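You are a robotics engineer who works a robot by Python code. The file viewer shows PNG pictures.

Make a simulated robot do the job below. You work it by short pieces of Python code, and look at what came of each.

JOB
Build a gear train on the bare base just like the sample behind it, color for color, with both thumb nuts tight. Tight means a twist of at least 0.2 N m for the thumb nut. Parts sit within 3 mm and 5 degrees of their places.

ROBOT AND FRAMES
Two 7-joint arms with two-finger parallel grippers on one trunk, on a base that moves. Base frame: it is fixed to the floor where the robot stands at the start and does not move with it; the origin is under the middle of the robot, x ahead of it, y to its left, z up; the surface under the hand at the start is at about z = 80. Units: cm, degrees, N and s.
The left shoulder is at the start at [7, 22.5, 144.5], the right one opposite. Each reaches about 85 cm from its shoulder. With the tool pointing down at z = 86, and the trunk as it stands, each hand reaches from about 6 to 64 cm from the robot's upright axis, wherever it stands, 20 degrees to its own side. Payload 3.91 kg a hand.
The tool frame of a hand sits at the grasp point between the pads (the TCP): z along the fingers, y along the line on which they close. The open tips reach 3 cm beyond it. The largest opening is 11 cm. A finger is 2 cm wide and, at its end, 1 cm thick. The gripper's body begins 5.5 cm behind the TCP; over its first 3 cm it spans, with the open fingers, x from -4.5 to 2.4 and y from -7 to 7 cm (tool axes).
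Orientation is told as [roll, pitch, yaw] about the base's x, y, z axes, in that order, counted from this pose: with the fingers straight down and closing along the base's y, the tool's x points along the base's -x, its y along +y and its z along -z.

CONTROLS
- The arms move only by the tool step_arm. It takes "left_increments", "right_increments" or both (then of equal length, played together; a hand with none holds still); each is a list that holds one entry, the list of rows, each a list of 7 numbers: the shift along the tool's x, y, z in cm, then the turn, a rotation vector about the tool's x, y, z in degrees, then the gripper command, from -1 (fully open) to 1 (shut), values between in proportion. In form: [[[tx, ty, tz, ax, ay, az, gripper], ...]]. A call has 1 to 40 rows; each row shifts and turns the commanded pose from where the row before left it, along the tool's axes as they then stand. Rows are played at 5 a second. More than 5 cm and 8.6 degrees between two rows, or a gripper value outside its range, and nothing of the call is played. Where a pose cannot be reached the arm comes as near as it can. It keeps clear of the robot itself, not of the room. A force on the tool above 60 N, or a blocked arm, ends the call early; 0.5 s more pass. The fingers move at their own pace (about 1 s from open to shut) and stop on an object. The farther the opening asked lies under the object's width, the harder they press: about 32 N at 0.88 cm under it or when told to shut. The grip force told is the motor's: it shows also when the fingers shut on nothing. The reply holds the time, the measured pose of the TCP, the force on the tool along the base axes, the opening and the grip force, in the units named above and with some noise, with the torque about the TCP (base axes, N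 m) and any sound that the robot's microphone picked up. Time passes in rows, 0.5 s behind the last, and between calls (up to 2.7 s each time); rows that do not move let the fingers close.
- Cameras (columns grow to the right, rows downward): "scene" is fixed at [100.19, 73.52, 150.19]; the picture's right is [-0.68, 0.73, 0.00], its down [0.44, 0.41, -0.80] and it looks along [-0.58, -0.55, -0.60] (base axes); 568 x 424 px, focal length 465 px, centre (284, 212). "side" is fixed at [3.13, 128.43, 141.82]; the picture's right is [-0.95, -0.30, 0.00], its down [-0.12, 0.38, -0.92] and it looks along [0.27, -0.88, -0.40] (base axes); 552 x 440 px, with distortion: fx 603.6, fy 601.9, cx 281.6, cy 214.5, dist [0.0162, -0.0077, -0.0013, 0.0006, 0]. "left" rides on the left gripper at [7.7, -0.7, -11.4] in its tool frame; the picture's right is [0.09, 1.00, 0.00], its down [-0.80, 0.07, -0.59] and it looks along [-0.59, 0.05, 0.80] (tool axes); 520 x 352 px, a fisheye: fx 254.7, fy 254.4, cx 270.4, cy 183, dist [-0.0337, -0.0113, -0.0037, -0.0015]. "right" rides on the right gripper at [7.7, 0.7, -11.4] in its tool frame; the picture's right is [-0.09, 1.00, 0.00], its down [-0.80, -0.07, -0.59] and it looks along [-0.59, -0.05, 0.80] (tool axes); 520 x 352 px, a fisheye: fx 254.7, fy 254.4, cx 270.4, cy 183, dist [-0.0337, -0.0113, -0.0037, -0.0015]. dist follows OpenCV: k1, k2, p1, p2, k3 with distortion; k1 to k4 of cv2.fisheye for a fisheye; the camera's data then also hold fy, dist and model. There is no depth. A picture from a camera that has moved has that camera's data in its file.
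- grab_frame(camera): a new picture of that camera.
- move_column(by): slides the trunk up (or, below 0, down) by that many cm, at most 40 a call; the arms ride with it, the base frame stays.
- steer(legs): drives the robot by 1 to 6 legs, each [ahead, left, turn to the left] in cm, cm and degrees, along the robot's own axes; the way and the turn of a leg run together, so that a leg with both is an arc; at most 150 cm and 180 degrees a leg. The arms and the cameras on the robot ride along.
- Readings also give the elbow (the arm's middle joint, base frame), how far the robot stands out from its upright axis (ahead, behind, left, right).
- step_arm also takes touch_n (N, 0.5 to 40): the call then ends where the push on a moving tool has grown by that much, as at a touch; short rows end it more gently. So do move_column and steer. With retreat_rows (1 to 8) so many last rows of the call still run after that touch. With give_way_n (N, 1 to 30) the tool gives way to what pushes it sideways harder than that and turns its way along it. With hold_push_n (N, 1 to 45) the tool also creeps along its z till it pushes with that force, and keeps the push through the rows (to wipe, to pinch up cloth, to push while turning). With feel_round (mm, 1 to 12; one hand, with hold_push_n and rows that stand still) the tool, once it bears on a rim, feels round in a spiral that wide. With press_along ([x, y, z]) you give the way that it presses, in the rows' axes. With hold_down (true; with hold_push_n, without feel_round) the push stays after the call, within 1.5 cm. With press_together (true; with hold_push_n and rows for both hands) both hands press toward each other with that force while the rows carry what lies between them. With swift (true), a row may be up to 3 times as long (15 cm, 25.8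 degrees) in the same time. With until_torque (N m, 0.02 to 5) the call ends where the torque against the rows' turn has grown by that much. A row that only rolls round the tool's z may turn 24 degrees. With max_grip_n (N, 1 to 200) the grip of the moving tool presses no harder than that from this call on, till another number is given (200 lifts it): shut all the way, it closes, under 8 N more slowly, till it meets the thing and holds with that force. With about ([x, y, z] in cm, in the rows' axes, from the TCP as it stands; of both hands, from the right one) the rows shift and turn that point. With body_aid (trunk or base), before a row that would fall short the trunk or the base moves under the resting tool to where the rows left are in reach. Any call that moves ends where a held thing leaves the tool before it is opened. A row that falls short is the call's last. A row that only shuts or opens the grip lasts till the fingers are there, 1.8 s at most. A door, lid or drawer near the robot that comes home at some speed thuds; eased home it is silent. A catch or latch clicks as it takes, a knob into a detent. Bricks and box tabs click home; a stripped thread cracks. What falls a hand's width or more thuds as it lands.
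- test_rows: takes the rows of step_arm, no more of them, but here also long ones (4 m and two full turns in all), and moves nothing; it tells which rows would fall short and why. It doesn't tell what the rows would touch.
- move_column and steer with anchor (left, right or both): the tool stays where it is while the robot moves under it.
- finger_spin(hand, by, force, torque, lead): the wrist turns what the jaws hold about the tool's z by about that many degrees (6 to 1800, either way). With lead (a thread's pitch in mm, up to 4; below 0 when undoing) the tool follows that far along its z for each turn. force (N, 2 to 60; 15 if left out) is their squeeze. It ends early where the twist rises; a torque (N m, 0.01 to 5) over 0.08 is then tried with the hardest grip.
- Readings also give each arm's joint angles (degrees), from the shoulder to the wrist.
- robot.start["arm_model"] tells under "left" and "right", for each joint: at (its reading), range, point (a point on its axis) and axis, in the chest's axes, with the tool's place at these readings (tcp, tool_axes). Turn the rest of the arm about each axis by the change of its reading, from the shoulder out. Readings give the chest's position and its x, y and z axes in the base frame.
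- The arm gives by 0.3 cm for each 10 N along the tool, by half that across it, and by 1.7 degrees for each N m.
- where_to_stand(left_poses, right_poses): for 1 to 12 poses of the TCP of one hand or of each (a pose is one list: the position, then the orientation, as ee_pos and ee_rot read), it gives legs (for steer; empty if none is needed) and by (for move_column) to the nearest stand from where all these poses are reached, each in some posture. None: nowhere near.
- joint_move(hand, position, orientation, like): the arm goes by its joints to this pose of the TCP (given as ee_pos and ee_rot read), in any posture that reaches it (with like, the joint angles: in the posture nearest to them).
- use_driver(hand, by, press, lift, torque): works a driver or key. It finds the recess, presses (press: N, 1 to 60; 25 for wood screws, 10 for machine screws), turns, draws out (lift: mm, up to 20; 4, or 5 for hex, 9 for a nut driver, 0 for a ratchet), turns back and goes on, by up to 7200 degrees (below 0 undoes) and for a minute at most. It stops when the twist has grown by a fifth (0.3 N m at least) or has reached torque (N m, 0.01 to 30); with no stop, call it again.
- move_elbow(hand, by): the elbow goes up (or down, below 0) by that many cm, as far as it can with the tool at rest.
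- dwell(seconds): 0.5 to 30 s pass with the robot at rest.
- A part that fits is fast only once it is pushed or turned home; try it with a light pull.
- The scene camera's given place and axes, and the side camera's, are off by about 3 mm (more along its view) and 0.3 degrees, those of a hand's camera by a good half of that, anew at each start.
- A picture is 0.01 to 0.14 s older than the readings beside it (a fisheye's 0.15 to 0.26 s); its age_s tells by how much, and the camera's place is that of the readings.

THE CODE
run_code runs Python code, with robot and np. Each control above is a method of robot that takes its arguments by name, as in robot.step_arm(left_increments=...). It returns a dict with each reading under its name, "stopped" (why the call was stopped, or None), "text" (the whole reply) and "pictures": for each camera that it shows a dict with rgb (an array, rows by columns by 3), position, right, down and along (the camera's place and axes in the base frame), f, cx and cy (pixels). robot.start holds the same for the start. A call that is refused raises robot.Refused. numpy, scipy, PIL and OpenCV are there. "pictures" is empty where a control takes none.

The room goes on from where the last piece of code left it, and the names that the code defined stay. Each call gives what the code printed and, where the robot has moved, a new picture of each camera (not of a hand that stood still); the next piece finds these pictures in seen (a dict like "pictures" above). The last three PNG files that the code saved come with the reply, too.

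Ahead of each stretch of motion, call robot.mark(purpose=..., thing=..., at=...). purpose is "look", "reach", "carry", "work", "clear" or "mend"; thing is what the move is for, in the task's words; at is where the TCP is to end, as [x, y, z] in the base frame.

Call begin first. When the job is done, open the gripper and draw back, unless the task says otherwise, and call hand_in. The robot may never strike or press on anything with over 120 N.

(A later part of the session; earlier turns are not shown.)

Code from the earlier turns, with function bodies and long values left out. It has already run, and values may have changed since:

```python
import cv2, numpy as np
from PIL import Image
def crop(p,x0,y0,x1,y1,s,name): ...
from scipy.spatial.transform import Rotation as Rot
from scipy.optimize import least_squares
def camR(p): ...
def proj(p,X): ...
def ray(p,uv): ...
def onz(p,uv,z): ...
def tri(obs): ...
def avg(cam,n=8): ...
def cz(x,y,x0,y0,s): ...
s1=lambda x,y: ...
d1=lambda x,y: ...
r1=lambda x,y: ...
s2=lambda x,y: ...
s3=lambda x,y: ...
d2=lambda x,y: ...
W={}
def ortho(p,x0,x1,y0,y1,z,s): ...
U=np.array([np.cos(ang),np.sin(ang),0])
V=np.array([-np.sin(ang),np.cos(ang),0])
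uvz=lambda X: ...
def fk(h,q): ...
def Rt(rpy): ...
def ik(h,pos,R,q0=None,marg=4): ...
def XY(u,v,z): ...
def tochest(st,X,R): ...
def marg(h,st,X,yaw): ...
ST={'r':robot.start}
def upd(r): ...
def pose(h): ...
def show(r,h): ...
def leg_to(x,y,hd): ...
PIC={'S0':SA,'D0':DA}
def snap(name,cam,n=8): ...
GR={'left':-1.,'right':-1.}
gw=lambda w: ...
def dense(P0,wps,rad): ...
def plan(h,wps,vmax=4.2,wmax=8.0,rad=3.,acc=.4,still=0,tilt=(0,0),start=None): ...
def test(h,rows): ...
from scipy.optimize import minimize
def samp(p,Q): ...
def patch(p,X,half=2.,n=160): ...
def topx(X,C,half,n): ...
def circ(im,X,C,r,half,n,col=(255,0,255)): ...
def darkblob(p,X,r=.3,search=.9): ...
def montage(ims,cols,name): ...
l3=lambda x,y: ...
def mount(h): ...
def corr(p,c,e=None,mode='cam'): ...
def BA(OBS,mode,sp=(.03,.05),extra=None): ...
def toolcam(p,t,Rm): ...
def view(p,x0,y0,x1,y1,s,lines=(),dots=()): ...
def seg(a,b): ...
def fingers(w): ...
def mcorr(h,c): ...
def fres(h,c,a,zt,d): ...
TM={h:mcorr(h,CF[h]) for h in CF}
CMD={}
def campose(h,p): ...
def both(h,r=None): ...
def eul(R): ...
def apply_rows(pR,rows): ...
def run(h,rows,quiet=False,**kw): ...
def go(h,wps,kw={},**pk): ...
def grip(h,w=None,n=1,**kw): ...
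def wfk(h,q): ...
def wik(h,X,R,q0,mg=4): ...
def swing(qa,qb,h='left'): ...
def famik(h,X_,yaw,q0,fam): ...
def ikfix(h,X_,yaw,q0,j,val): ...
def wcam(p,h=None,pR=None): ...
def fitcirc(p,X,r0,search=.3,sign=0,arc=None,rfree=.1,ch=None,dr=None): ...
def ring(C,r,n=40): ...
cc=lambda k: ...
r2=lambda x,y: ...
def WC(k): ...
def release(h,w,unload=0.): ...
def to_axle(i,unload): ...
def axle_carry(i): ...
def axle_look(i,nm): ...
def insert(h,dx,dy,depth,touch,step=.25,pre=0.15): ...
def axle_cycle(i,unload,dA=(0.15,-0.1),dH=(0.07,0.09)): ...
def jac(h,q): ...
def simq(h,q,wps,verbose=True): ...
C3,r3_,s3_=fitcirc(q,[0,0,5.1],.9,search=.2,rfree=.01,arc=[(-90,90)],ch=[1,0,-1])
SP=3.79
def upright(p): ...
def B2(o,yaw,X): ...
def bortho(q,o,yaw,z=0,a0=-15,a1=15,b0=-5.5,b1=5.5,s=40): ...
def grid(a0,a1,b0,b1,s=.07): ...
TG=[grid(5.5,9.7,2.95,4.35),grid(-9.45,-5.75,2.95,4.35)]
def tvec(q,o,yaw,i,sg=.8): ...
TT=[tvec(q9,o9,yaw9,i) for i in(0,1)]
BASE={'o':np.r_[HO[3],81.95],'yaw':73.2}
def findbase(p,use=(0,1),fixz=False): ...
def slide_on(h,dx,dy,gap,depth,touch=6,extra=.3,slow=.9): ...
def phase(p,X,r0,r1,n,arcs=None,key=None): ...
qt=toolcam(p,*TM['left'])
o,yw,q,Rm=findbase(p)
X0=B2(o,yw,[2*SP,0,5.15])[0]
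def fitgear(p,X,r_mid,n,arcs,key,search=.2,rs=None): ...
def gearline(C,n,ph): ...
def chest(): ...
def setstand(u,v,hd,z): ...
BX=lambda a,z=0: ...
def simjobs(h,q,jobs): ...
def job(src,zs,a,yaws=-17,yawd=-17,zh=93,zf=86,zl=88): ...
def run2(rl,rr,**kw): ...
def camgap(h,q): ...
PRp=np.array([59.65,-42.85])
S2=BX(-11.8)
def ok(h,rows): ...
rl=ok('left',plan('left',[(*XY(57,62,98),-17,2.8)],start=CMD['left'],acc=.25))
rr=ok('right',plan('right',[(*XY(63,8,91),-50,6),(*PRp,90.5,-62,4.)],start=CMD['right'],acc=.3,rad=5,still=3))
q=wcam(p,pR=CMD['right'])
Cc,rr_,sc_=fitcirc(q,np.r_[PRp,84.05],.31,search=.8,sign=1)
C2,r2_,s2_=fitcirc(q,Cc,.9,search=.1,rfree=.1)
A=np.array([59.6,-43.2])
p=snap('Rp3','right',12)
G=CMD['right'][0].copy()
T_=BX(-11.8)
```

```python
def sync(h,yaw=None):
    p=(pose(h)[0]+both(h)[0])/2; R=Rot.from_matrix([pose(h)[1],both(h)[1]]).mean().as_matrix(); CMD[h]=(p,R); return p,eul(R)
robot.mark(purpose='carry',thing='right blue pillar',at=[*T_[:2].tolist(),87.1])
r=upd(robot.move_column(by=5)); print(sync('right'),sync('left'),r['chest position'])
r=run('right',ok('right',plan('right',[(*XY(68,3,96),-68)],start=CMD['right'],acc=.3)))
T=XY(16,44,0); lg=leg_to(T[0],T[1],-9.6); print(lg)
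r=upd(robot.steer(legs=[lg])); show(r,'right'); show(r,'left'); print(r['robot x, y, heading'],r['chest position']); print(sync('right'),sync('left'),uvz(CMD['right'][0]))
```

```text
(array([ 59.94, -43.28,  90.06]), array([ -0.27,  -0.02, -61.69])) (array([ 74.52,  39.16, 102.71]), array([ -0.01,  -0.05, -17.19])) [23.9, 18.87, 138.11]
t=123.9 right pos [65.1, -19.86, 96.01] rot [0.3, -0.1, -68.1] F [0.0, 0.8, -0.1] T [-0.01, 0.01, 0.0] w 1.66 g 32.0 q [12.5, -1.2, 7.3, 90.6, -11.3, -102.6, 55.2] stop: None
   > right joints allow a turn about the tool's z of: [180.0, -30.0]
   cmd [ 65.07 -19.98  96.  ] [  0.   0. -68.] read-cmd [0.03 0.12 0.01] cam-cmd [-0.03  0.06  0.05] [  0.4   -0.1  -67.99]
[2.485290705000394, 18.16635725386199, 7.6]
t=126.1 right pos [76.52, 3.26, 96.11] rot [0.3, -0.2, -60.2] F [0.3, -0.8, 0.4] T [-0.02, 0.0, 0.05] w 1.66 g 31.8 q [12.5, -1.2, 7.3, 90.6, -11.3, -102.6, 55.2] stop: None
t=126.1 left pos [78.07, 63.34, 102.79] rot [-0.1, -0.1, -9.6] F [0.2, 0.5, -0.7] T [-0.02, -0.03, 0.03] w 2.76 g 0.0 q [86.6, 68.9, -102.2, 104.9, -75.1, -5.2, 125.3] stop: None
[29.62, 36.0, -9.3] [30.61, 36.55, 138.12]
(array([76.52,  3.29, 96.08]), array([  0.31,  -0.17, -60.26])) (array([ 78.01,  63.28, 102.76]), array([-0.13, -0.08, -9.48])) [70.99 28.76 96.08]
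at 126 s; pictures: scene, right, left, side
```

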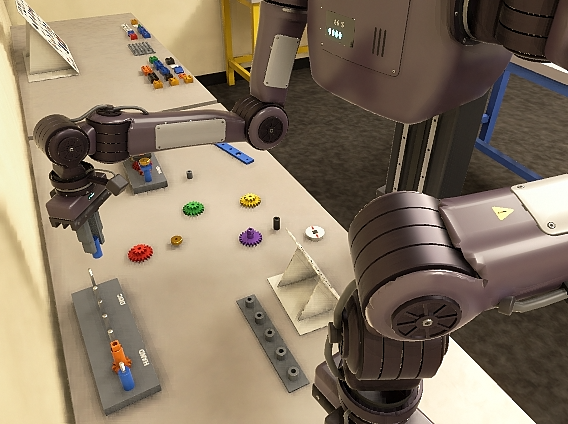

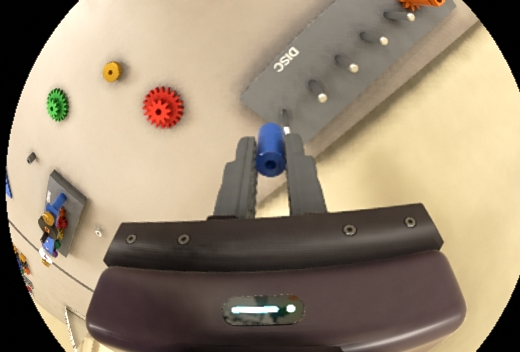

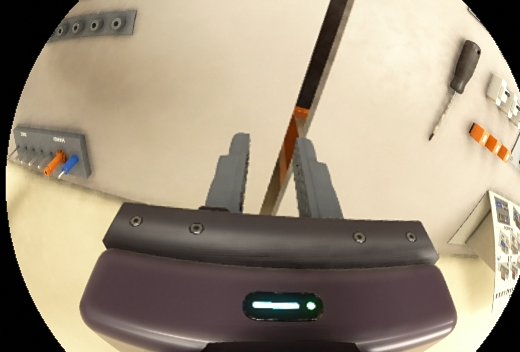

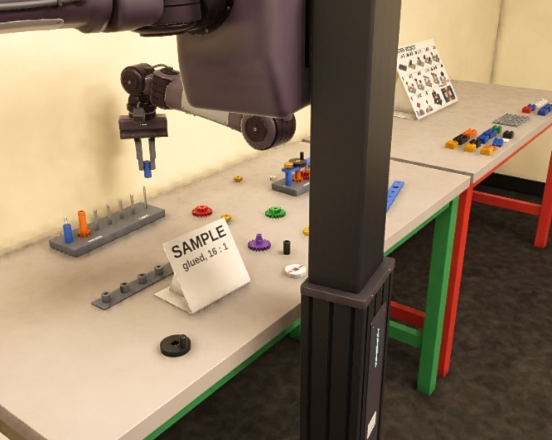

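```python
snap('Rp4','right',8)
r=run('right',ok('right',plan('right',[(*T_[:2],95.0,-60)],start=CMD['right'],vmax=1.2,acc=.4,still=4)))
p=snap('Rp5','right',10); qt=toolcam(p,*TM['right'])
def textoff(q,o,yw,i):
    f=lambda x:1-tvec(q,o+np.r_[x,0],yw,i)@TT[i]
    best=min((f([a,b]),a,b) for a in np.arange(-.45,.5,.15) for b in np.arange(-.45,.5,.15)); x0=np.array(best[1:])
    s=minimize(f,x0,method='Nelder-Mead',options=dict(initial_simplex=np.vstack([x0,x0+np.eye(2)*.05]),xatol=2e-3,fatol=1e-5)); return s.x,1-s.fun
AT=5.08
def findbase2(p,texts=(0,1),axles=(2,3,4,5),extra=(),pr=True):
    q,Rm=upright(p); tc=(p['tcp']+campose(p['cam'],p)[0])/2; o0=BASE['o']-tc; yw=BASE['yaw']; F=[]
    def vis(X,m): 
        uv=proj(q,X); return np.all((uv[:,0]>m)&(uv[:,0]<520-m)&(uv[:,1]>m)&(uv[:,1]<205)&(np.hypot(uv[:,0]-270,uv[:,1]-183)<255))
    for i in texts:
        if not vis(B2(o0,yw,TG[i][0]),0): continue
        d,n=textoff(q,o0,yw,i); c=TG[i][0].mean(0)
        if n>.9: F.append((f'text{i}',c,proj(q,B2(o0+np.r_[d,0],yw,c))[0],.25))
    sh=np.mean([onz(q,f[2],o0[2])-B2(o0,yw,f[1])[0] for f in F],0) if F else np.zeros(3)
    for i in axles:
        c=np.array([(3-i)*SP,0,AT]); X0=B2(o0+sh,yw,c)
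        if not vis(X0,6): continue
        Cc,r_,s_=fitcirc(q,X0[0],.38,search=.2,sign=-1,rfree=.04); F.append((f'ax{i}',c,proj(q,Cc)[0],.6))
    for nm,c,rad,kw in extra:
        X0=B2(o0+sh,yw,c); Cc,r_,s_=fitcirc(q,X0[0],rad,search=.2,**kw); F.append((nm,np.array(c),proj(q,Cc)[0],.4))
    def f(x): return np.r_[np.concatenate([(proj(q,B2(x[:3],x[3],c))[0]-uv)/sg for _,c,uv,sg in F]),(x[2]-o0[2])/.08,(x[3]-yw)/.12]
    s=least_squares(f,np.r_[o0,yw],loss='soft_l1')
    if pr: print('   base world',s.x[:3]+tc,'yaw',round(s.x[3],2),[(n,np.round(proj(q,B2(s.x[:3],s.x[3],c))[0]-uv,1).tolist()) for n,c,uv,_ in F])
    return s.x[:3],s.x[3],q,Rm
for k in('Lp3','Lo3','Lo5','Rp4'): findbase2(PIC[k])
o,yw,q,Rm=findbase2(p); X0=B2(o,yw,[-11.8,0,6.2])[0]; print('stud top in tool',Rm.T@X0)
Cc,rr_,sc_=fitcirc(qt,[0,0,1.05],.31,search=.3,sign=1,rfree=.03); C2,r2_,s2_=fitcirc(qt,Cc,.9,search=.1,rfree=.05); print(Cc,rr_,C2,r2_)
C3,r3_,s3_=fitcirc(qt,[0,0,5.1],.9,search=.2,rfree=.01,arc=[(-90,90)],ch=[1,0,-1]); print(C3,r3_)
Image.fromarray(view(qt,215,20,425,190,5.5,[ring(Cc,rr_),ring(C2,r2_),ring(C3,r3_),ring(Rm.T@X0,.3),ring(B2(o,yw,[-11.8,0,0])[0],.3)@Rm]+[ring(B2(o,yw,[a*SP,0,5.05])[0],.4)@Rm for a in range(-2,2)])).save('a.png')
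```

```text
t=127.7 right pos [78.52, 2.59, 95.02] rot [0.1, 0.0, -60.0] F [0.8, 0.0, -0.4] T [0.03, 0.01, -0.02] w 1.66 g 32.0 q [16.3, -0.1, 7.0, 84.0, -11.0, -100.0, 54.8] stop: None
   > right joints allow a turn about the tool's z of: [190.0, -40.0]
   cmd [78.5   2.49 95.  ] [  0.   0. -60.] read-cmd [0.02 0.1  0.02] cam-cmd [-0.   -0.09 -0.  ] [  0.12  -0.06 -60.01]
   base world [81.89 13.79 81.95] yaw 73.22 [('text0', [0.1, 0.0]), ('text1', [0.1, 0.1]), ('ax2', [-0.4, -0.2]), ('ax3', [-0.3, -0.1]), ('ax4', [-0.4, -0.2]), ('ax5', [-0.3, -0.3])]
   base world [81.93 13.73 81.97] yaw 73.22 [('text0', [0.0, 0.0]), ('text1', [0.1, 0.1]), ('ax2', [-0.2, 0.1]), ('ax3', [0.1, -0.1]), ('ax4', [-0.3, -0.3]), ('ax5', [-0.2, -0.4])]
   base world [81.97 13.79 81.95] yaw 73.22 [('text0', [0.1, 0.1]), ('text1', [0.0, 0.2]), ('ax2', [-0.0, -0.2]), ('ax3', [0.2, -0.2]), ('ax4', [-0.4, -0.3]), ('ax5', [-0.5, -0.4])]
   base world [81.99 13.88 82.01] yaw 73.15 [('text1', [0.1, 0.3]), ('ax2', [-0.5, 0.1]), ('ax3', [0.1, -0.6]), ('ax4', [-0.0, -0.4]), ('ax5', [-0.2, -0.3])]
   base world [81.94 13.83 82.02] yaw 73.15 [('text1', [0.1, 0.4]), ('ax3', [-0.3, -0.4]), ('ax4', [-0.2, -0.3]), ('ax5', [-0.1, -0.9])]
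stud top in tool [0.03 0.01 6.79]
[-0.04 -0.04  1.05] 0.31101269725349556 [ 0.02 -0.02  1.05] 0.9082518928344501
[-0.01 -0.01  5.1 ] 0.8900799039529079
at 128 s; pictures: scene, right, side, a.png
```

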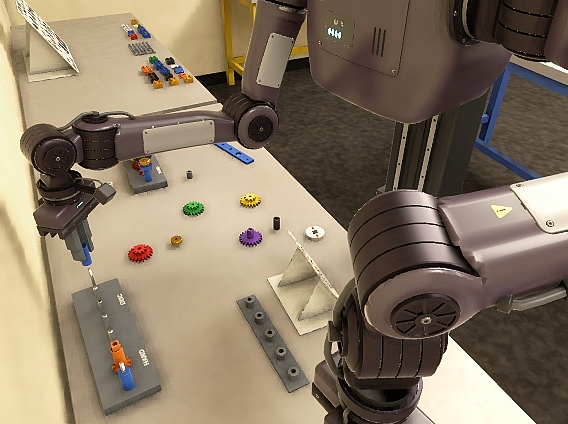

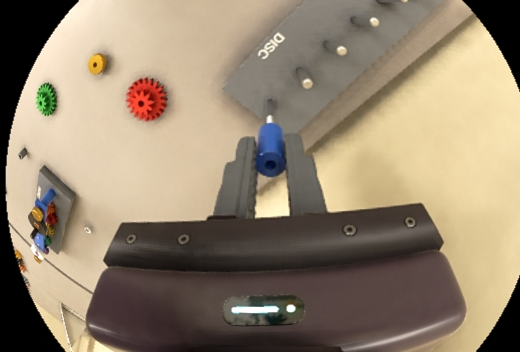

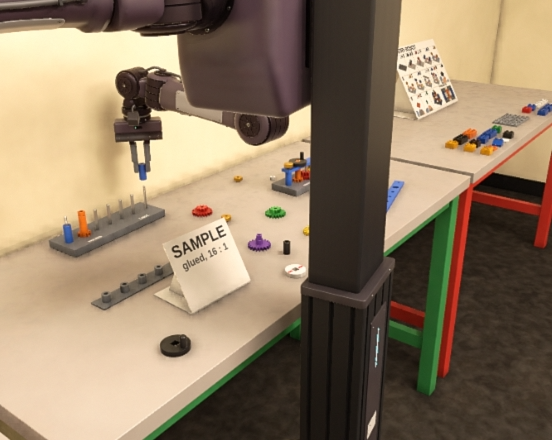

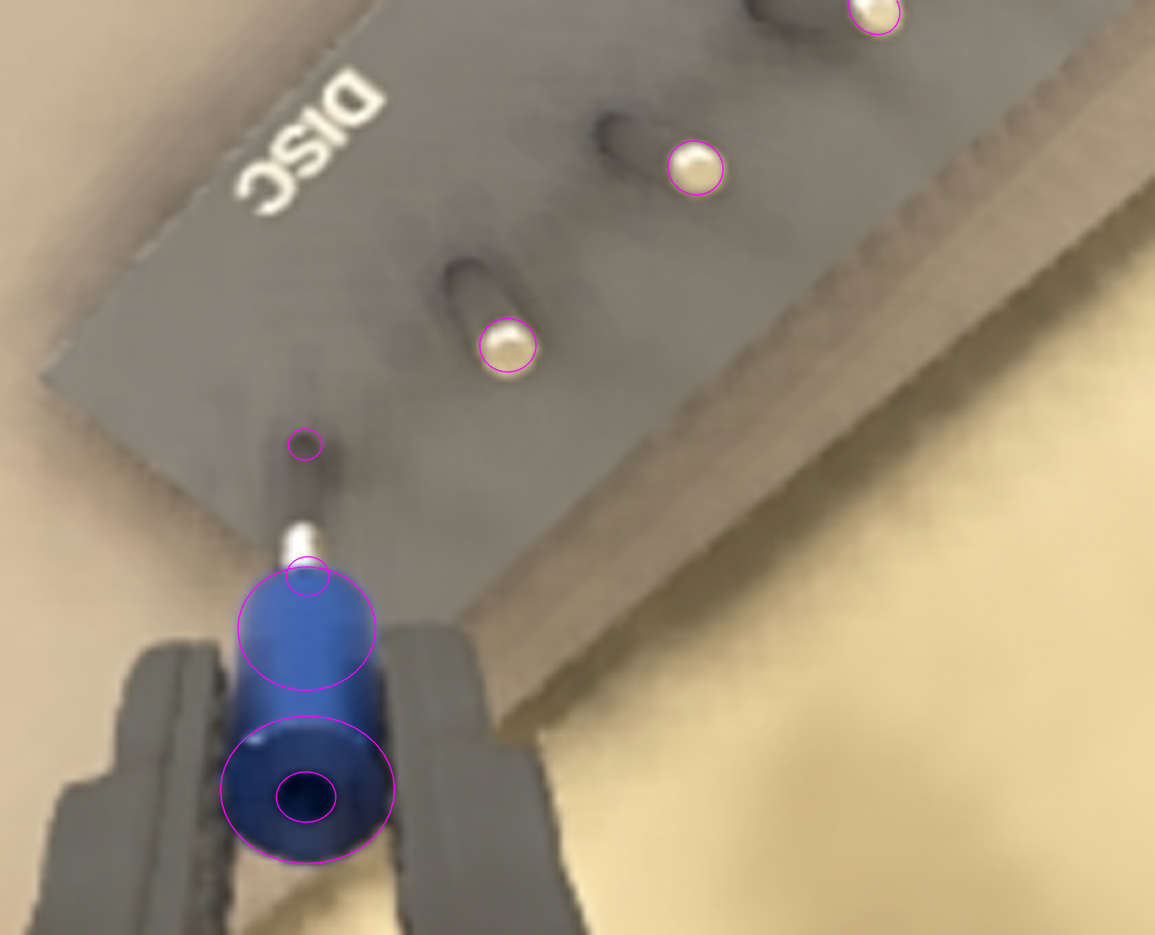

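```python
BASE['o']=np.array([81.93,13.79,81.97])
r=slide_on('right',.04,.02,1.6,6.25)
snap('Rp6','right',8)
redkey=lambda v:v[...,0]-v[...,1]
ims=[]
for k in('R2','R3','Rp4','Rp5','Rp6'):
    q=WC(k); Cc,rr_,sc_=fitcirc(q,np.r_[W['red'][:2],81.8],.41,search=.6,sign=1,rfree=.03)
    Cg,ph,s_=fitgear(q,np.r_[Cc[:2],80.5],2.5,20,[(0,360)],redkey,search=.1)
    Cp,pp,s2_=fitgear(q,Cc,1.25,10,[(0,360)],lambda v:v.sum(-1),search=.05)
    print(k,Cc,round(rr_,3),'wheel',Cg,round(ph,1),round(s_,2),'pinion',Cp,round(pp,1),round(s2_,2))
    if k in('R3','Rp6'):
        u0=proj(q,Cc)[0].astype(int); ims.append(view(q,u0[0]-35,u0[1]-40,u0[0]+35,u0[1]+30,9,[gearline(Cg,20,ph),gearline(Cp,10,pp)]))
montage(ims,2,'a.png')
```

```text
t=129.9 right pos [78.5, 2.52, 93.31] rot [0.1, 0.0, -60.0] F [0.5, -0.2, 1.8] T [-0.07, 0.01, -0.01] w 1.66 g 32.2 q [16.0, 0.3, 6.5, 81.7, -10.7, -97.5, 54.9] stop: stopped in row 9 (right hand): the force on the tool changed by as much as was asked; the commanded pose now lies on the row's line, as far along as the tool got
   > right joints allow a turn about the tool's z of: [190.0, -50.0]
   > stopped in row 9 (right hand): the force on the tool changed by as much as was asked; the commanded pose now lies on the row's line, as far along as the tool got
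   cmd [78.5   2.54 86.85] [  0.   0. -60.] read-cmd [ 0.   -0.02  6.46] cam-cmd [ 0.04 -0.13  6.62] [  0.09  -0.03 -60.1 ]
R2 [65.21 -3.05 81.8 ] 0.38 wheel [65.32 -3.04 80.5 ] 16.9 0.85 pinion [65.2  -3.06 81.8 ] 25.4 0.76
R3 [65.29 -3.04 81.8 ] 0.382 wheel [65.42 -3.02 80.5 ] 16.7 0.85 pinion [65.29 -3.05 81.8 ] 25.5 0.78
Rp4 [65.54 -2.79 81.8 ] 0.38 wheel [65.47 -2.88 80.5 ] 17.0 0.84 pinion [65.55 -2.78 81.8 ] 26.1 0.68
Rp5 [65.45 -2.99 81.8 ] 0.38 wheel [65.37 -3.08 80.5 ] 17.0 0.84 pinion [65.47 -2.99 81.8 ] 26.3 0.62
Rp6 [65.44 -3.05 81.8 ] 0.38 wheel [65.35 -3.16 80.5 ] 17.0 0.84 pinion [65.47 -3.06 81.8 ] 26.0 0.62
at 130 s; pictures: scene, right, side, a.png
```

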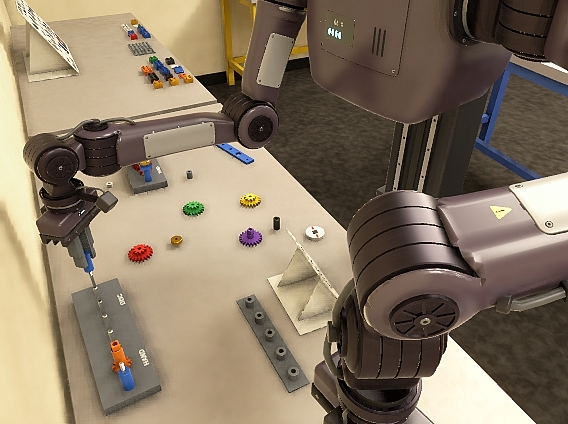

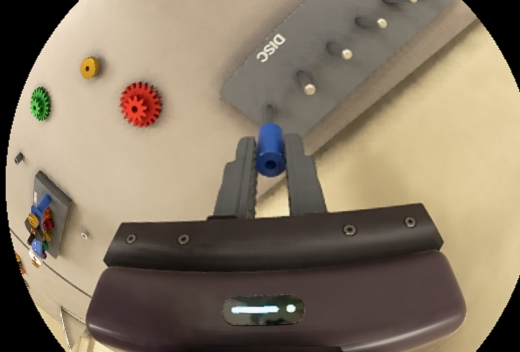

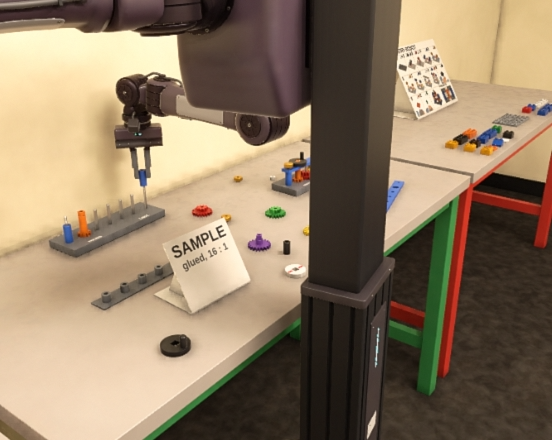

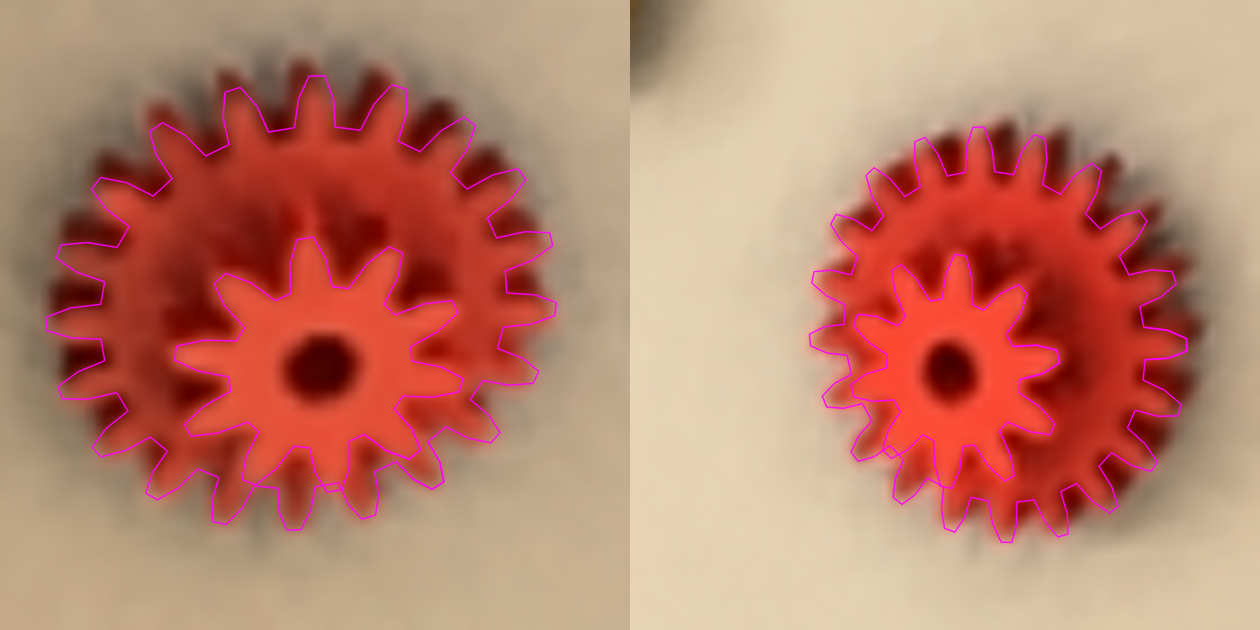

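```python
p=PIC['Rp6']; qt=toolcam(p,*TM['right'])
o,yw,q,Rm=findbase2(p); X0=B2(o,yw,[-11.8,0,6.2])[0]; print('stud top in tool',Rm.T@X0)
Cc,rr_,sc_=fitcirc(qt,[0,0,1.05],.31,search=.3,sign=1,rfree=.03); C2,r2_,s2_=fitcirc(qt,Cc,.9,search=.1,rfree=.05); print(Cc,rr_,C2,r2_)
C3,r3_,s3_=fitcirc(qt,[0,0,5.1],.9,search=.2,rfree=.01,arc=[(-90,90)],ch=[1,0,-1]); print(C3,r3_)
ims=[]
for k in('Lh5','Lh4','Lo5','Rp4','Rp5','Rp6'):
    o,yw,q,Rm=findbase2(PIC[k],axles=(2,3) if k[1]=='h' else (2,3,4,5),pr=False); u0=proj(q,B2(o,yw,[-11.8,0,3]))[0].astype(int)
    ims.append(view(q,u0[0]-20,u0[1]-28,u0[0]+20,u0[1]+28,9,[ring(B2(o,yw,[-11.8,0,z])[0],.3) for z in(0,4.2,6.2)]))
montage(ims,3,'a.png')
```

```text
base world [81.94 13.72 82.03] yaw 73.14 [('text1', [0.1, 0.5]), ('ax3', [-0.2, -0.5]), ('ax4', [-0.2, -0.3]), ('ax5', [-0.1, -0.7])]
stud top in tool [-0.03 -0.03  5.16]
[-0.04 -0.04  1.05] 0.30915329989976514 [ 0.02 -0.02  1.05] 0.9091984897426277
[-0.01 -0.03  5.1 ] 0.8900578230814915
at 130 s; pictures: a.png
```

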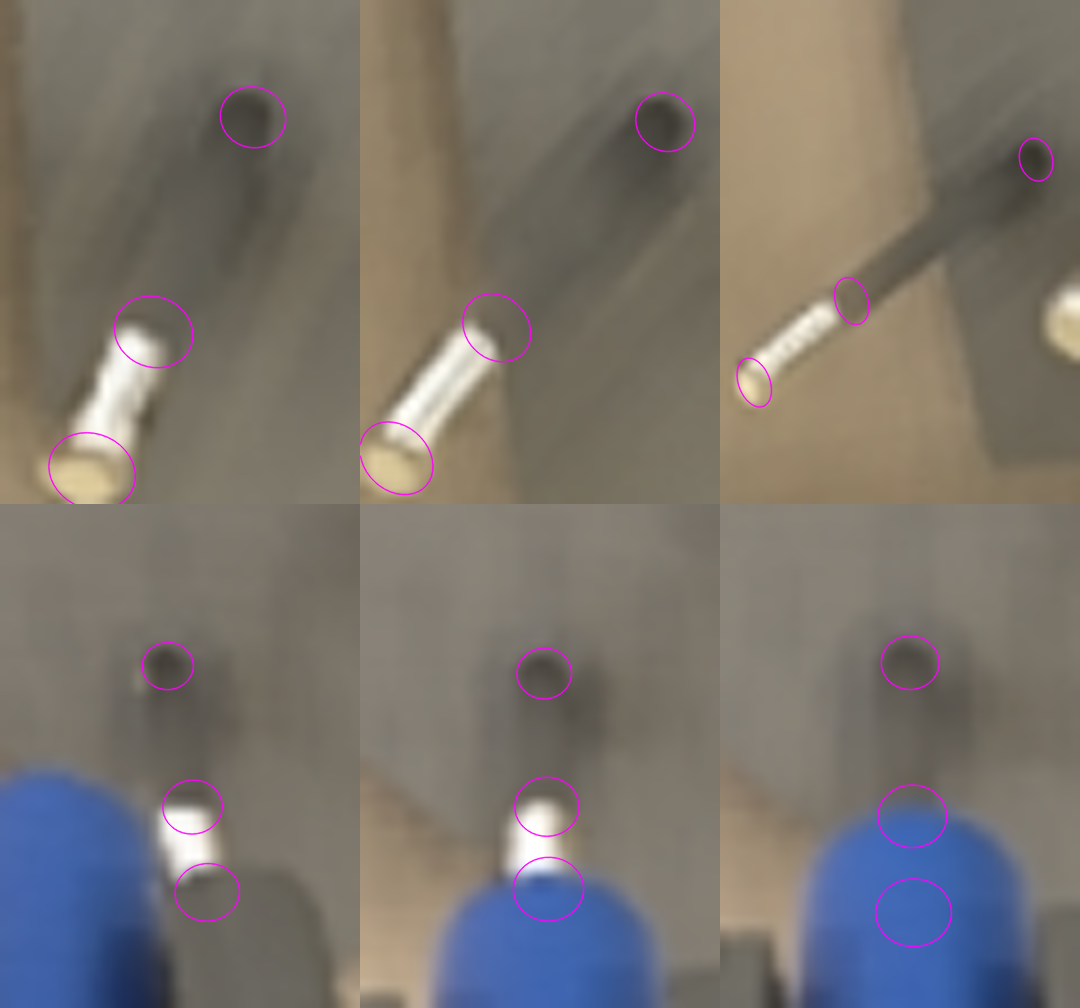

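```python
robot.mark(purpose='work',thing='right blue pillar',at=[*T_[:2].tolist(),87.1])
def feel(h,mm,push=9,n=2):
    c0=CMD[h]; r=run(h,[[0,0,0,0,0,0,GR[h]]]*n,hold_push_n=push,feel_round=mm); sync(h); return r
r=feel('right',2)
p=snap('Rp7','right',8); o,yw,q,Rm=findbase2(p); print('stud in tool',Rm.T@B2(o,yw,[-11.8,0,0])[0])
Image.fromarray(view(p,215,70,345,200,6)).save('a.png')
```

```text
t=137.2 right pos [78.49, 2.41, 86.99] rot [0.1, 0.6, -60.2] F [-1.1, 0.3, 0.5] T [-0.05, 0.0, 0.0] w 1.66 g 31.7 q [16.6, 1.4, 5.7, 70.7, -9.3, -87.6, 54.2] stop: stopped in row 2 (right hand): it sank and bears again, or is held from two sides; the commanded pose is now the measured one
   > right joints allow a turn about the tool's z of: [190.0, -360.0]
   > the right tool went since the first touch: [0.09, -0.19, -6.3]
   > stopped in row 2 (right hand): it sank and bears again, or is held from two sides; the commanded pose is now the measured one
   cmd [78.5   2.54 93.39] [  0.   0. -60.] read-cmd [-0.01 -0.13 -6.4 ] cam-cmd [ 0.08 -0.23 -6.23] [  0.12   0.69 -60.1 ]
   base world [81.91 13.69 82.03] yaw 73.09 [('text1', [0.1, 1.1]), ('ax3', [-0.3, -0.5]), ('ax4', [0.5, -0.6]), ('ax5', [-0.3, -0.4])]
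stud in tool [ 0.01 -0.04  5.04]
at 137 s; pictures: scene, right, side, a.png
```

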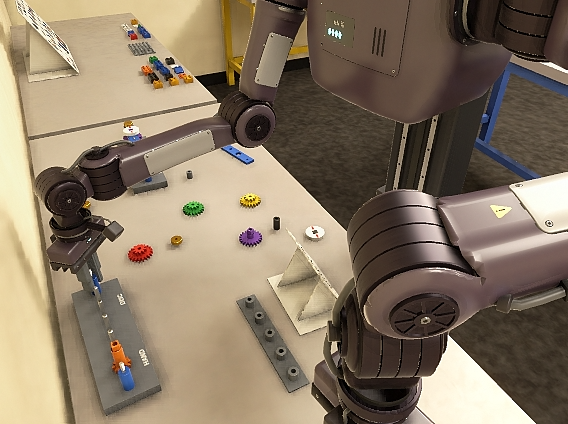

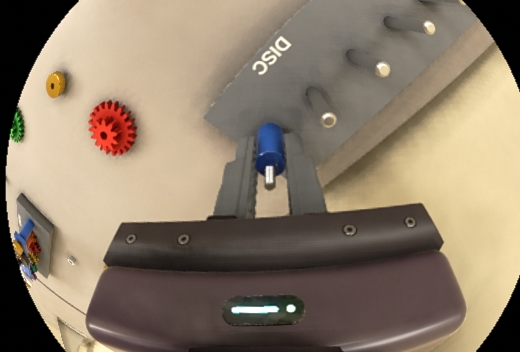

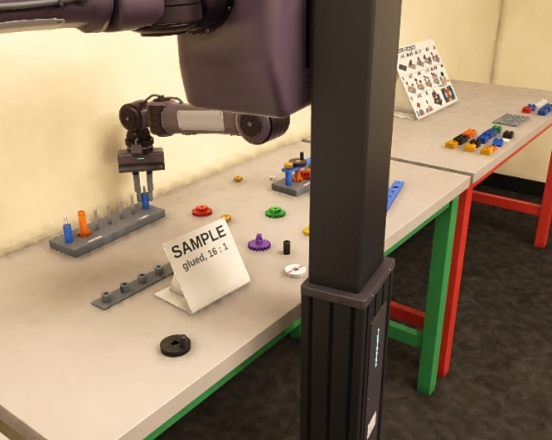

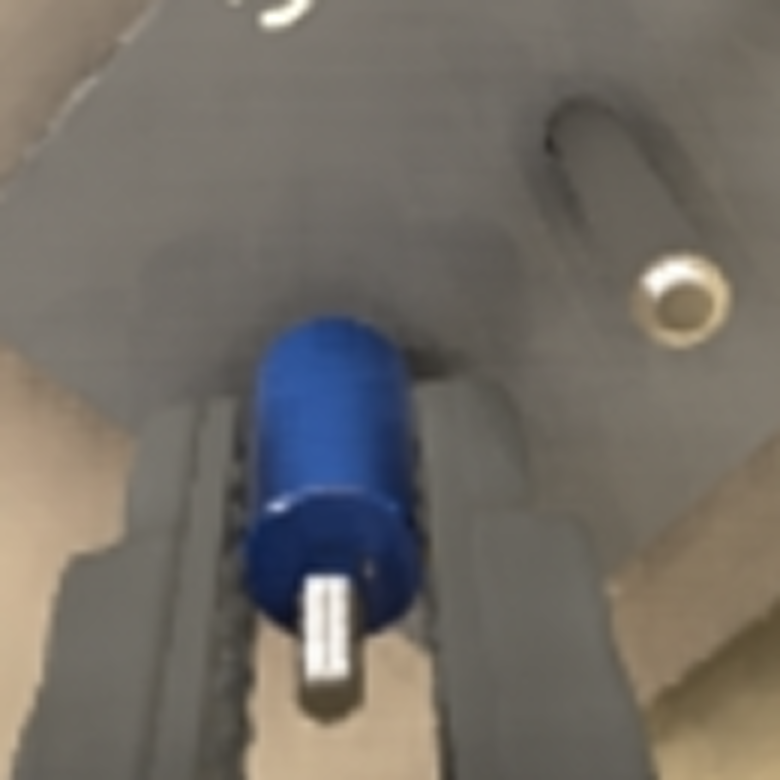

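```python
o,yw,q,Rm=findbase2(PIC['Lo5'],pr=False); X0=B2(o,yw,[2*SP,0,.45])[0]
Cg,ph,s_=fitgear(q,X0,1.25,10,[(60,270)],lambda v:v[...,0]-v[...,2],search=.05); print('orange',Cg-X0,(ph-yw)%36,s_)
p0=CMD['right'][0]
robot.mark(purpose='clear',thing='right blue pillar',at=[float(p0[0]),float(p0[1]),92.])
release('right',2.8)
A=np.array([65.38,-3.05])
robot.mark(purpose='reach',thing='red gear',at=[*A.tolist(),84.05])
r=run('right',ok('right',plan('right',[(p0[0],p0[1],93.5,-60,2.8),(*A,90,-46,4.4),(*A,84.1,-46,4.4)],start=CMD['right'],vmax=3.2,acc=.25,rad=[2,3],still=3)))
def gear_inhand(nm,h,key,zp,zw,save='a.png',warcs=[(-62,62)],parcs=[(-50,50),(130,230)]):
    p=snap(nm,h,10); qt=toolcam(p,*TM[h])
    Cc,rr_,sc_=fitcirc(qt,[0,0,zp],.4,search=.4,sign=1,rfree=.03)
    Cg,ph,s_=fitgear(qt,np.r_[Cc[:2],zw],2.5,20,warcs,key,search=.1)
    Cp,pp,s2_=fitgear(qt,Cc,1.25,10,parcs,lambda v:v.sum(-1),search=.05)
    print('bore',Cc,round(rr_,3),'wheel',Cg,round(ph,1),round(s_,2),'pinion',Cp,round(pp,1),round(s2_,2))
    Image.fromarray(view(qt,205,80,335,190,8,[gearline(Cg,20,ph),gearline(Cp,10,pp),ring(Cc,rr_)])).save(save)
    return Cc,ph,pp
gear_inhand('Rr1','right',redkey,2.15,3.3)
```

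```text
orange [0.01 0.02 0.  ] 18.342177022517987 0.8138300738154148
t=140.9 right pos [65.42, -3.14, 84.03] rot [-0.1, -0.1, -45.8] F [-0.3, -0.7, -0.1] T [0.02, 0.0, -0.02] w 4.37 g 0.0 q [-3.7, 0.4, 19.6, 89.0, -18.5, -85.0, 35.3] stop: None
   > right joints allow a turn about the tool's z of: [190.0, -310.0]
   cmd [65.38 -3.05 84.1 ] [  0.   0. -46.] read-cmd [ 0.04 -0.09 -0.07] cam-cmd [-0.07 -0.17  0.01] [ -0.19  -0.25 -45.87]
bore [0.1  0.1  2.15] 0.396 wheel [0.11 0.1  3.3 ] 9.6 0.9 pinion [0.13 0.1  2.15] 0.1 0.9
at 141 s; pictures: scene, right, side, a.png
```

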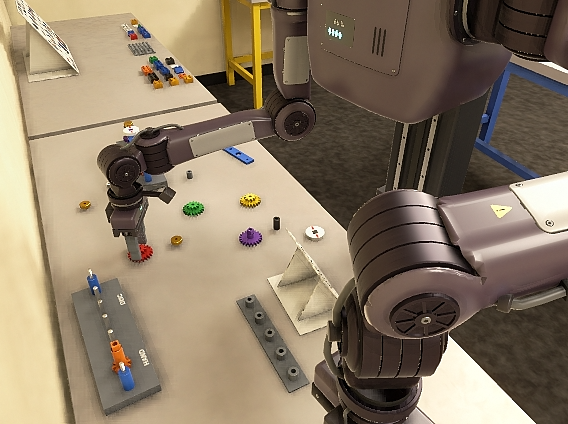

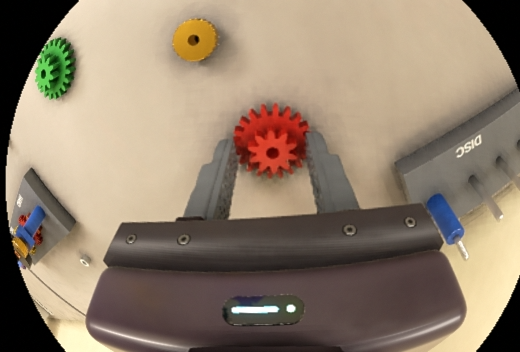

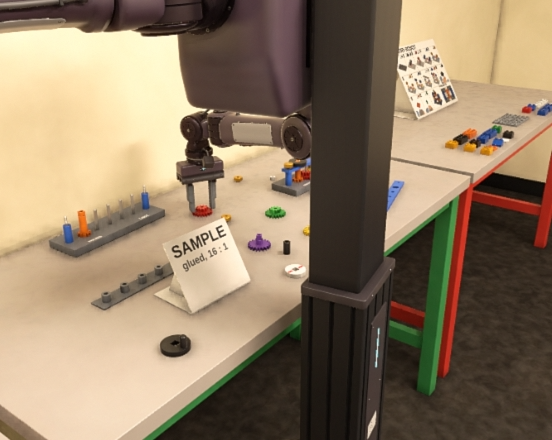

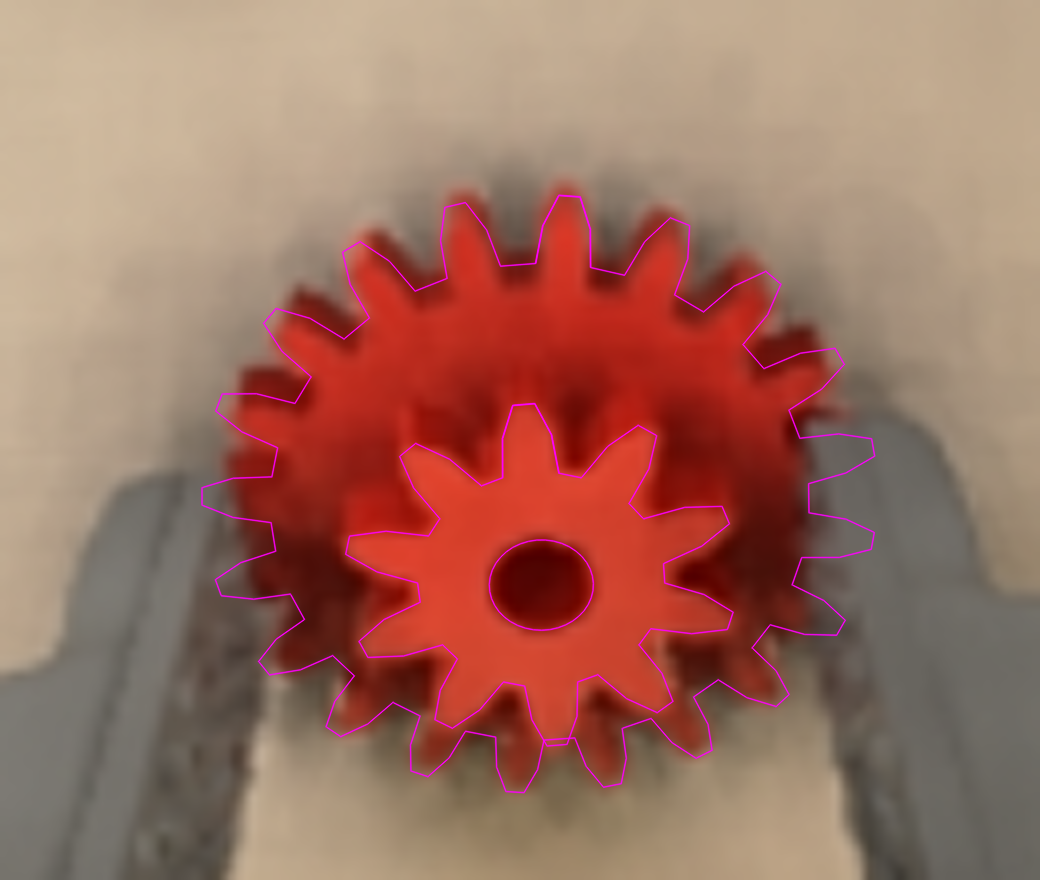

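```python
r=grip('right')
G=CMD['right'][0].copy(); T_=BX(SP); yd=-62.0
off=Rt([0,0,yd])@np.array([.1,0,0]); T_=T_-off
robot.mark(purpose='carry',thing='red gear',at=[*T_[:2].tolist(),86.0])
r=run('right',ok('right',plan('right',[(G[0],G[1],90,-48),(*(T_[:2]-V[:2]*7-U[:2]*4),93.5,yd),(*T_[:2],92.5,yd)],start=CMD['right'],rad=[3,3],vmax=3.5,acc=.25,still=5)))
Cc,ph,pp=gear_inhand('Rr2','right',redkey,2.15,3.3)
p=PIC['Rr2']; o,yw,q,Rm=findbase2(p,axles=(3,4,5)); X0=B2(o,yw,[SP,0,5.15])[0]; print('axle top in tool',Rm.T@X0, 'tool yaw',eul(Rm))
Image.fromarray(view(q,130,0,430,200,4,[ring(B2(o,yw,[a*SP,0,5.05])[0],.4) for a in range(-2,2)]+[ring(B2(o,yw,[2*SP,0,6.05])[0],.41),ring(B2(o,yw,[11.8,0,4.05])[0],.9)])).save('b.png')
```

```text
t=141.9 right pos [65.43, -3.1, 84.05] rot [-0.3, -0.2, -45.8] F [-1.0, 0.1, 0.2] T [0.03, -0.01, -0.01] w 2.88 g 32.1 q [-3.7, 0.6, 19.3, 88.9, -18.3, -85.2, 35.4] stop: None
   > right joints allow a turn about the tool's z of: [190.0, -310.0]
   cmd [65.38 -3.05 84.1 ] [  0.   0. -46.] read-cmd [ 0.05 -0.05 -0.05] cam-cmd [-0.02 -0.11  0.09] [ -0.47  -0.29 -45.84]
t=145.6 right pos [83.0, 17.36, 92.4] rot [-0.2, -0.1, -61.8] F [0.0, 0.3, 0.2] T [0.01, -0.02, 0.03] w 2.88 g 32.0 q [22.3, -5.5, -13.3, 71.1, -0.3, -93.9, 67.0] stop: None
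   > right joints allow a turn about the tool's z of: [130.0, -340.0]
   cmd [83.07 17.33 92.5 ] [  0.   0. -62.] read-cmd [-0.07  0.03 -0.1 ] cam-cmd [-0.04 -0.08 -0.  ] [ -0.15  -0.02 -61.68]
bore [ 0.08 -0.02  2.15] 0.393 wheel [0.22 0.01 3.3 ] 9.0 0.88 pinion [ 0.26 -0.04  2.15] 0.2 0.55
   base world [81.87 13.84 81.92] yaw 73.14 [('text0', [-0.1, -0.1]), ('text1', [-0.0, 0.2]), ('ax3', [1.3, 0.4]), ('ax4', [-0.2, -1.0])]
axle top in tool [0.18 0.05 5.38] tool yaw [ -0.18  -0.06 -61.74]
at 146 s; pictures: scene, right, side, a.png, b.png
```

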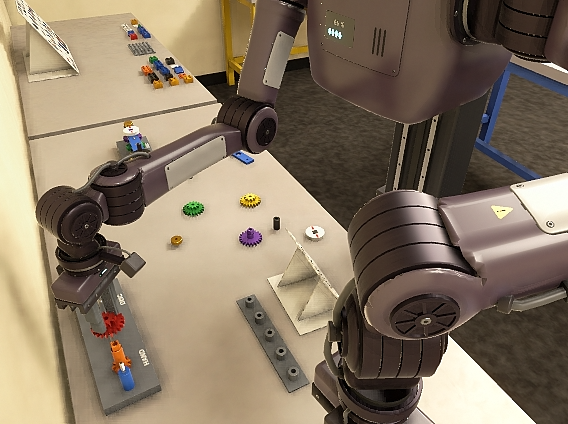

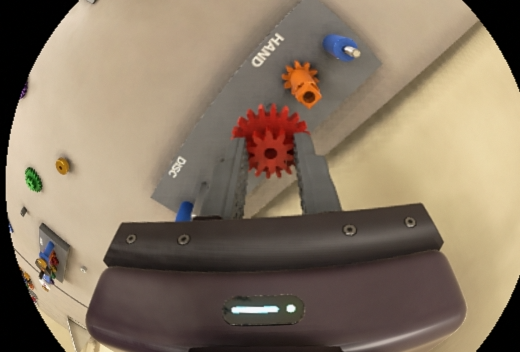

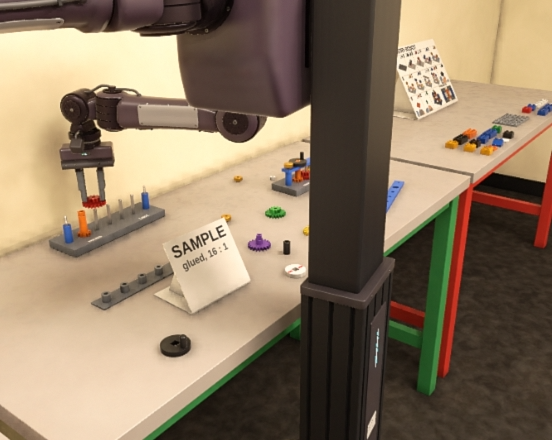

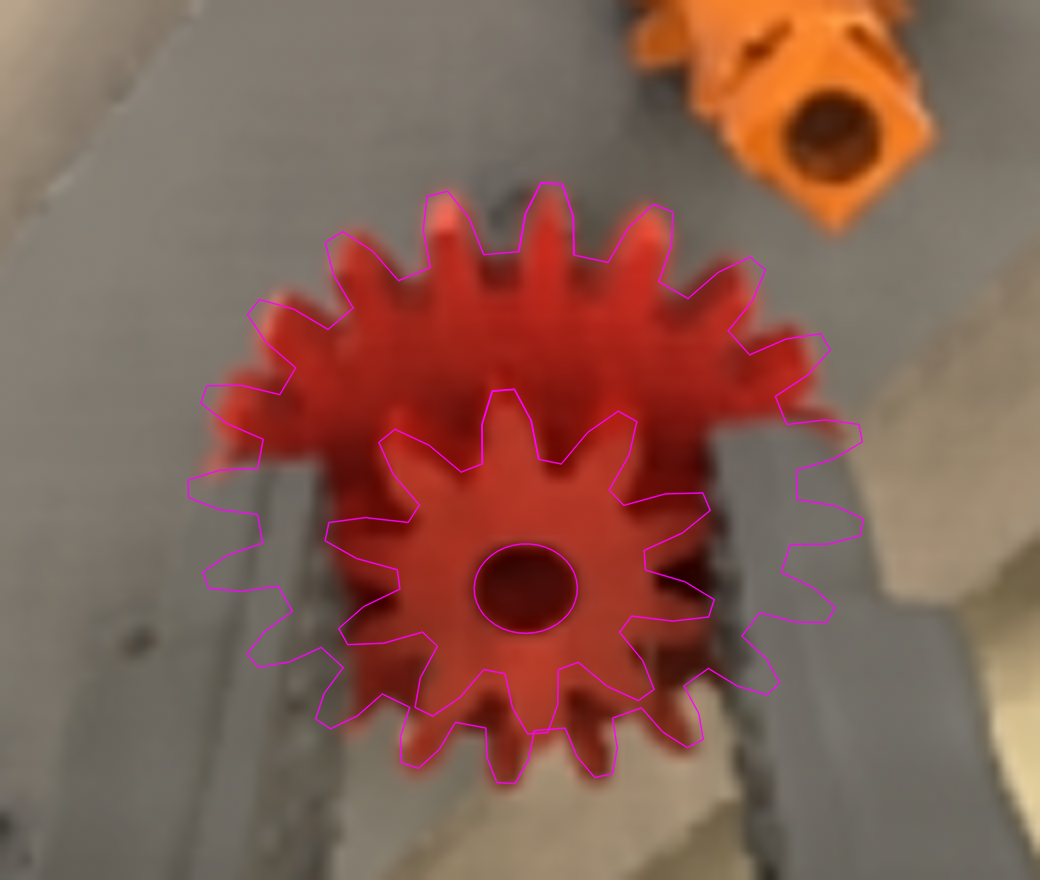

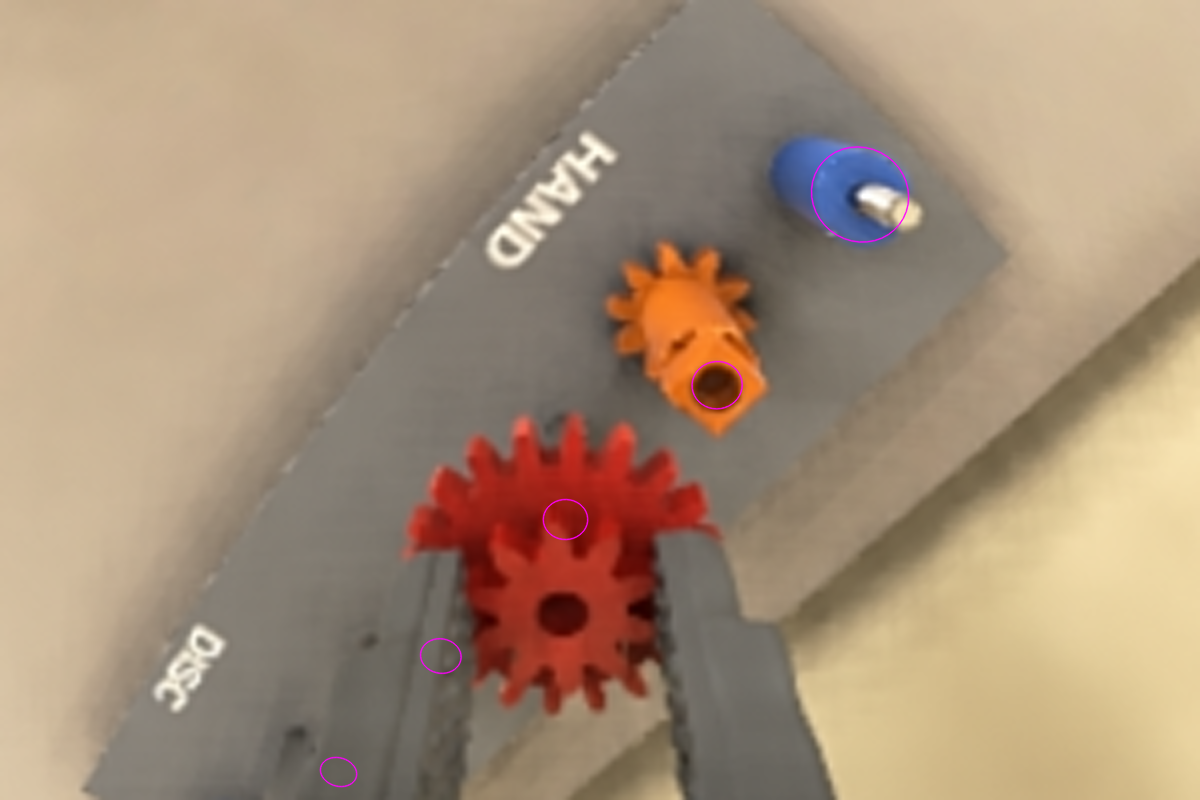

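```python
EX_OR=('orange',[2*SP,0,6.05],.41,dict(sign=1,rfree=.03))
o,yw,q,Rm=findbase2(p,axles=(),extra=[EX_OR]); X0=Rm.T@B2(o,yw,[SP,0,5.15])[0]; print(X0)
r=slide_on('right',X0[0]-.09,X0[1]+.02,1.33,5.15)
p=snap('Rr3','right',8); Image.fromarray(view(p,180,40,380,200,6)).save('a.png')
```

```text
base world [81.87 13.83 81.91] yaw 73.11 [('text0', [-0.0, 0.1]), ('text1', [-0.0, 0.2]), ('orange', [0.1, -0.7])]
[0.16 0.05 5.39]
t=150.3 right pos [83.11, 17.5, 86.08] rot [-0.3, 0.0, -61.8] F [-2.1, 0.5, -0.7] T [-0.01, 0.03, 0.02] w 2.88 g 31.7 q [23.8, -6.0, -13.3, 58.6, 0.5, -83.2, 66.5] stop: stopped in row 20 (right hand): the force on the tool changed by as much as was asked; the commanded pose now lies on the row's line, as far along as the tool got
   > right joints allow a turn about the tool's z of: [40.0, -360.0]
   > stopped in row 20 (right hand): the force on the tool changed by as much as was asked; the commanded pose now lies on the row's line, as far along as the tool got
   cmd [83.1  17.42 85.72] [  0.   0. -62.] read-cmd [0.01 0.08 0.36] cam-cmd [ 0.02 -0.08  0.4 ] [ -0.3   -0.06 -61.72]
at 150 s; pictures: scene, right, side, a.png
```

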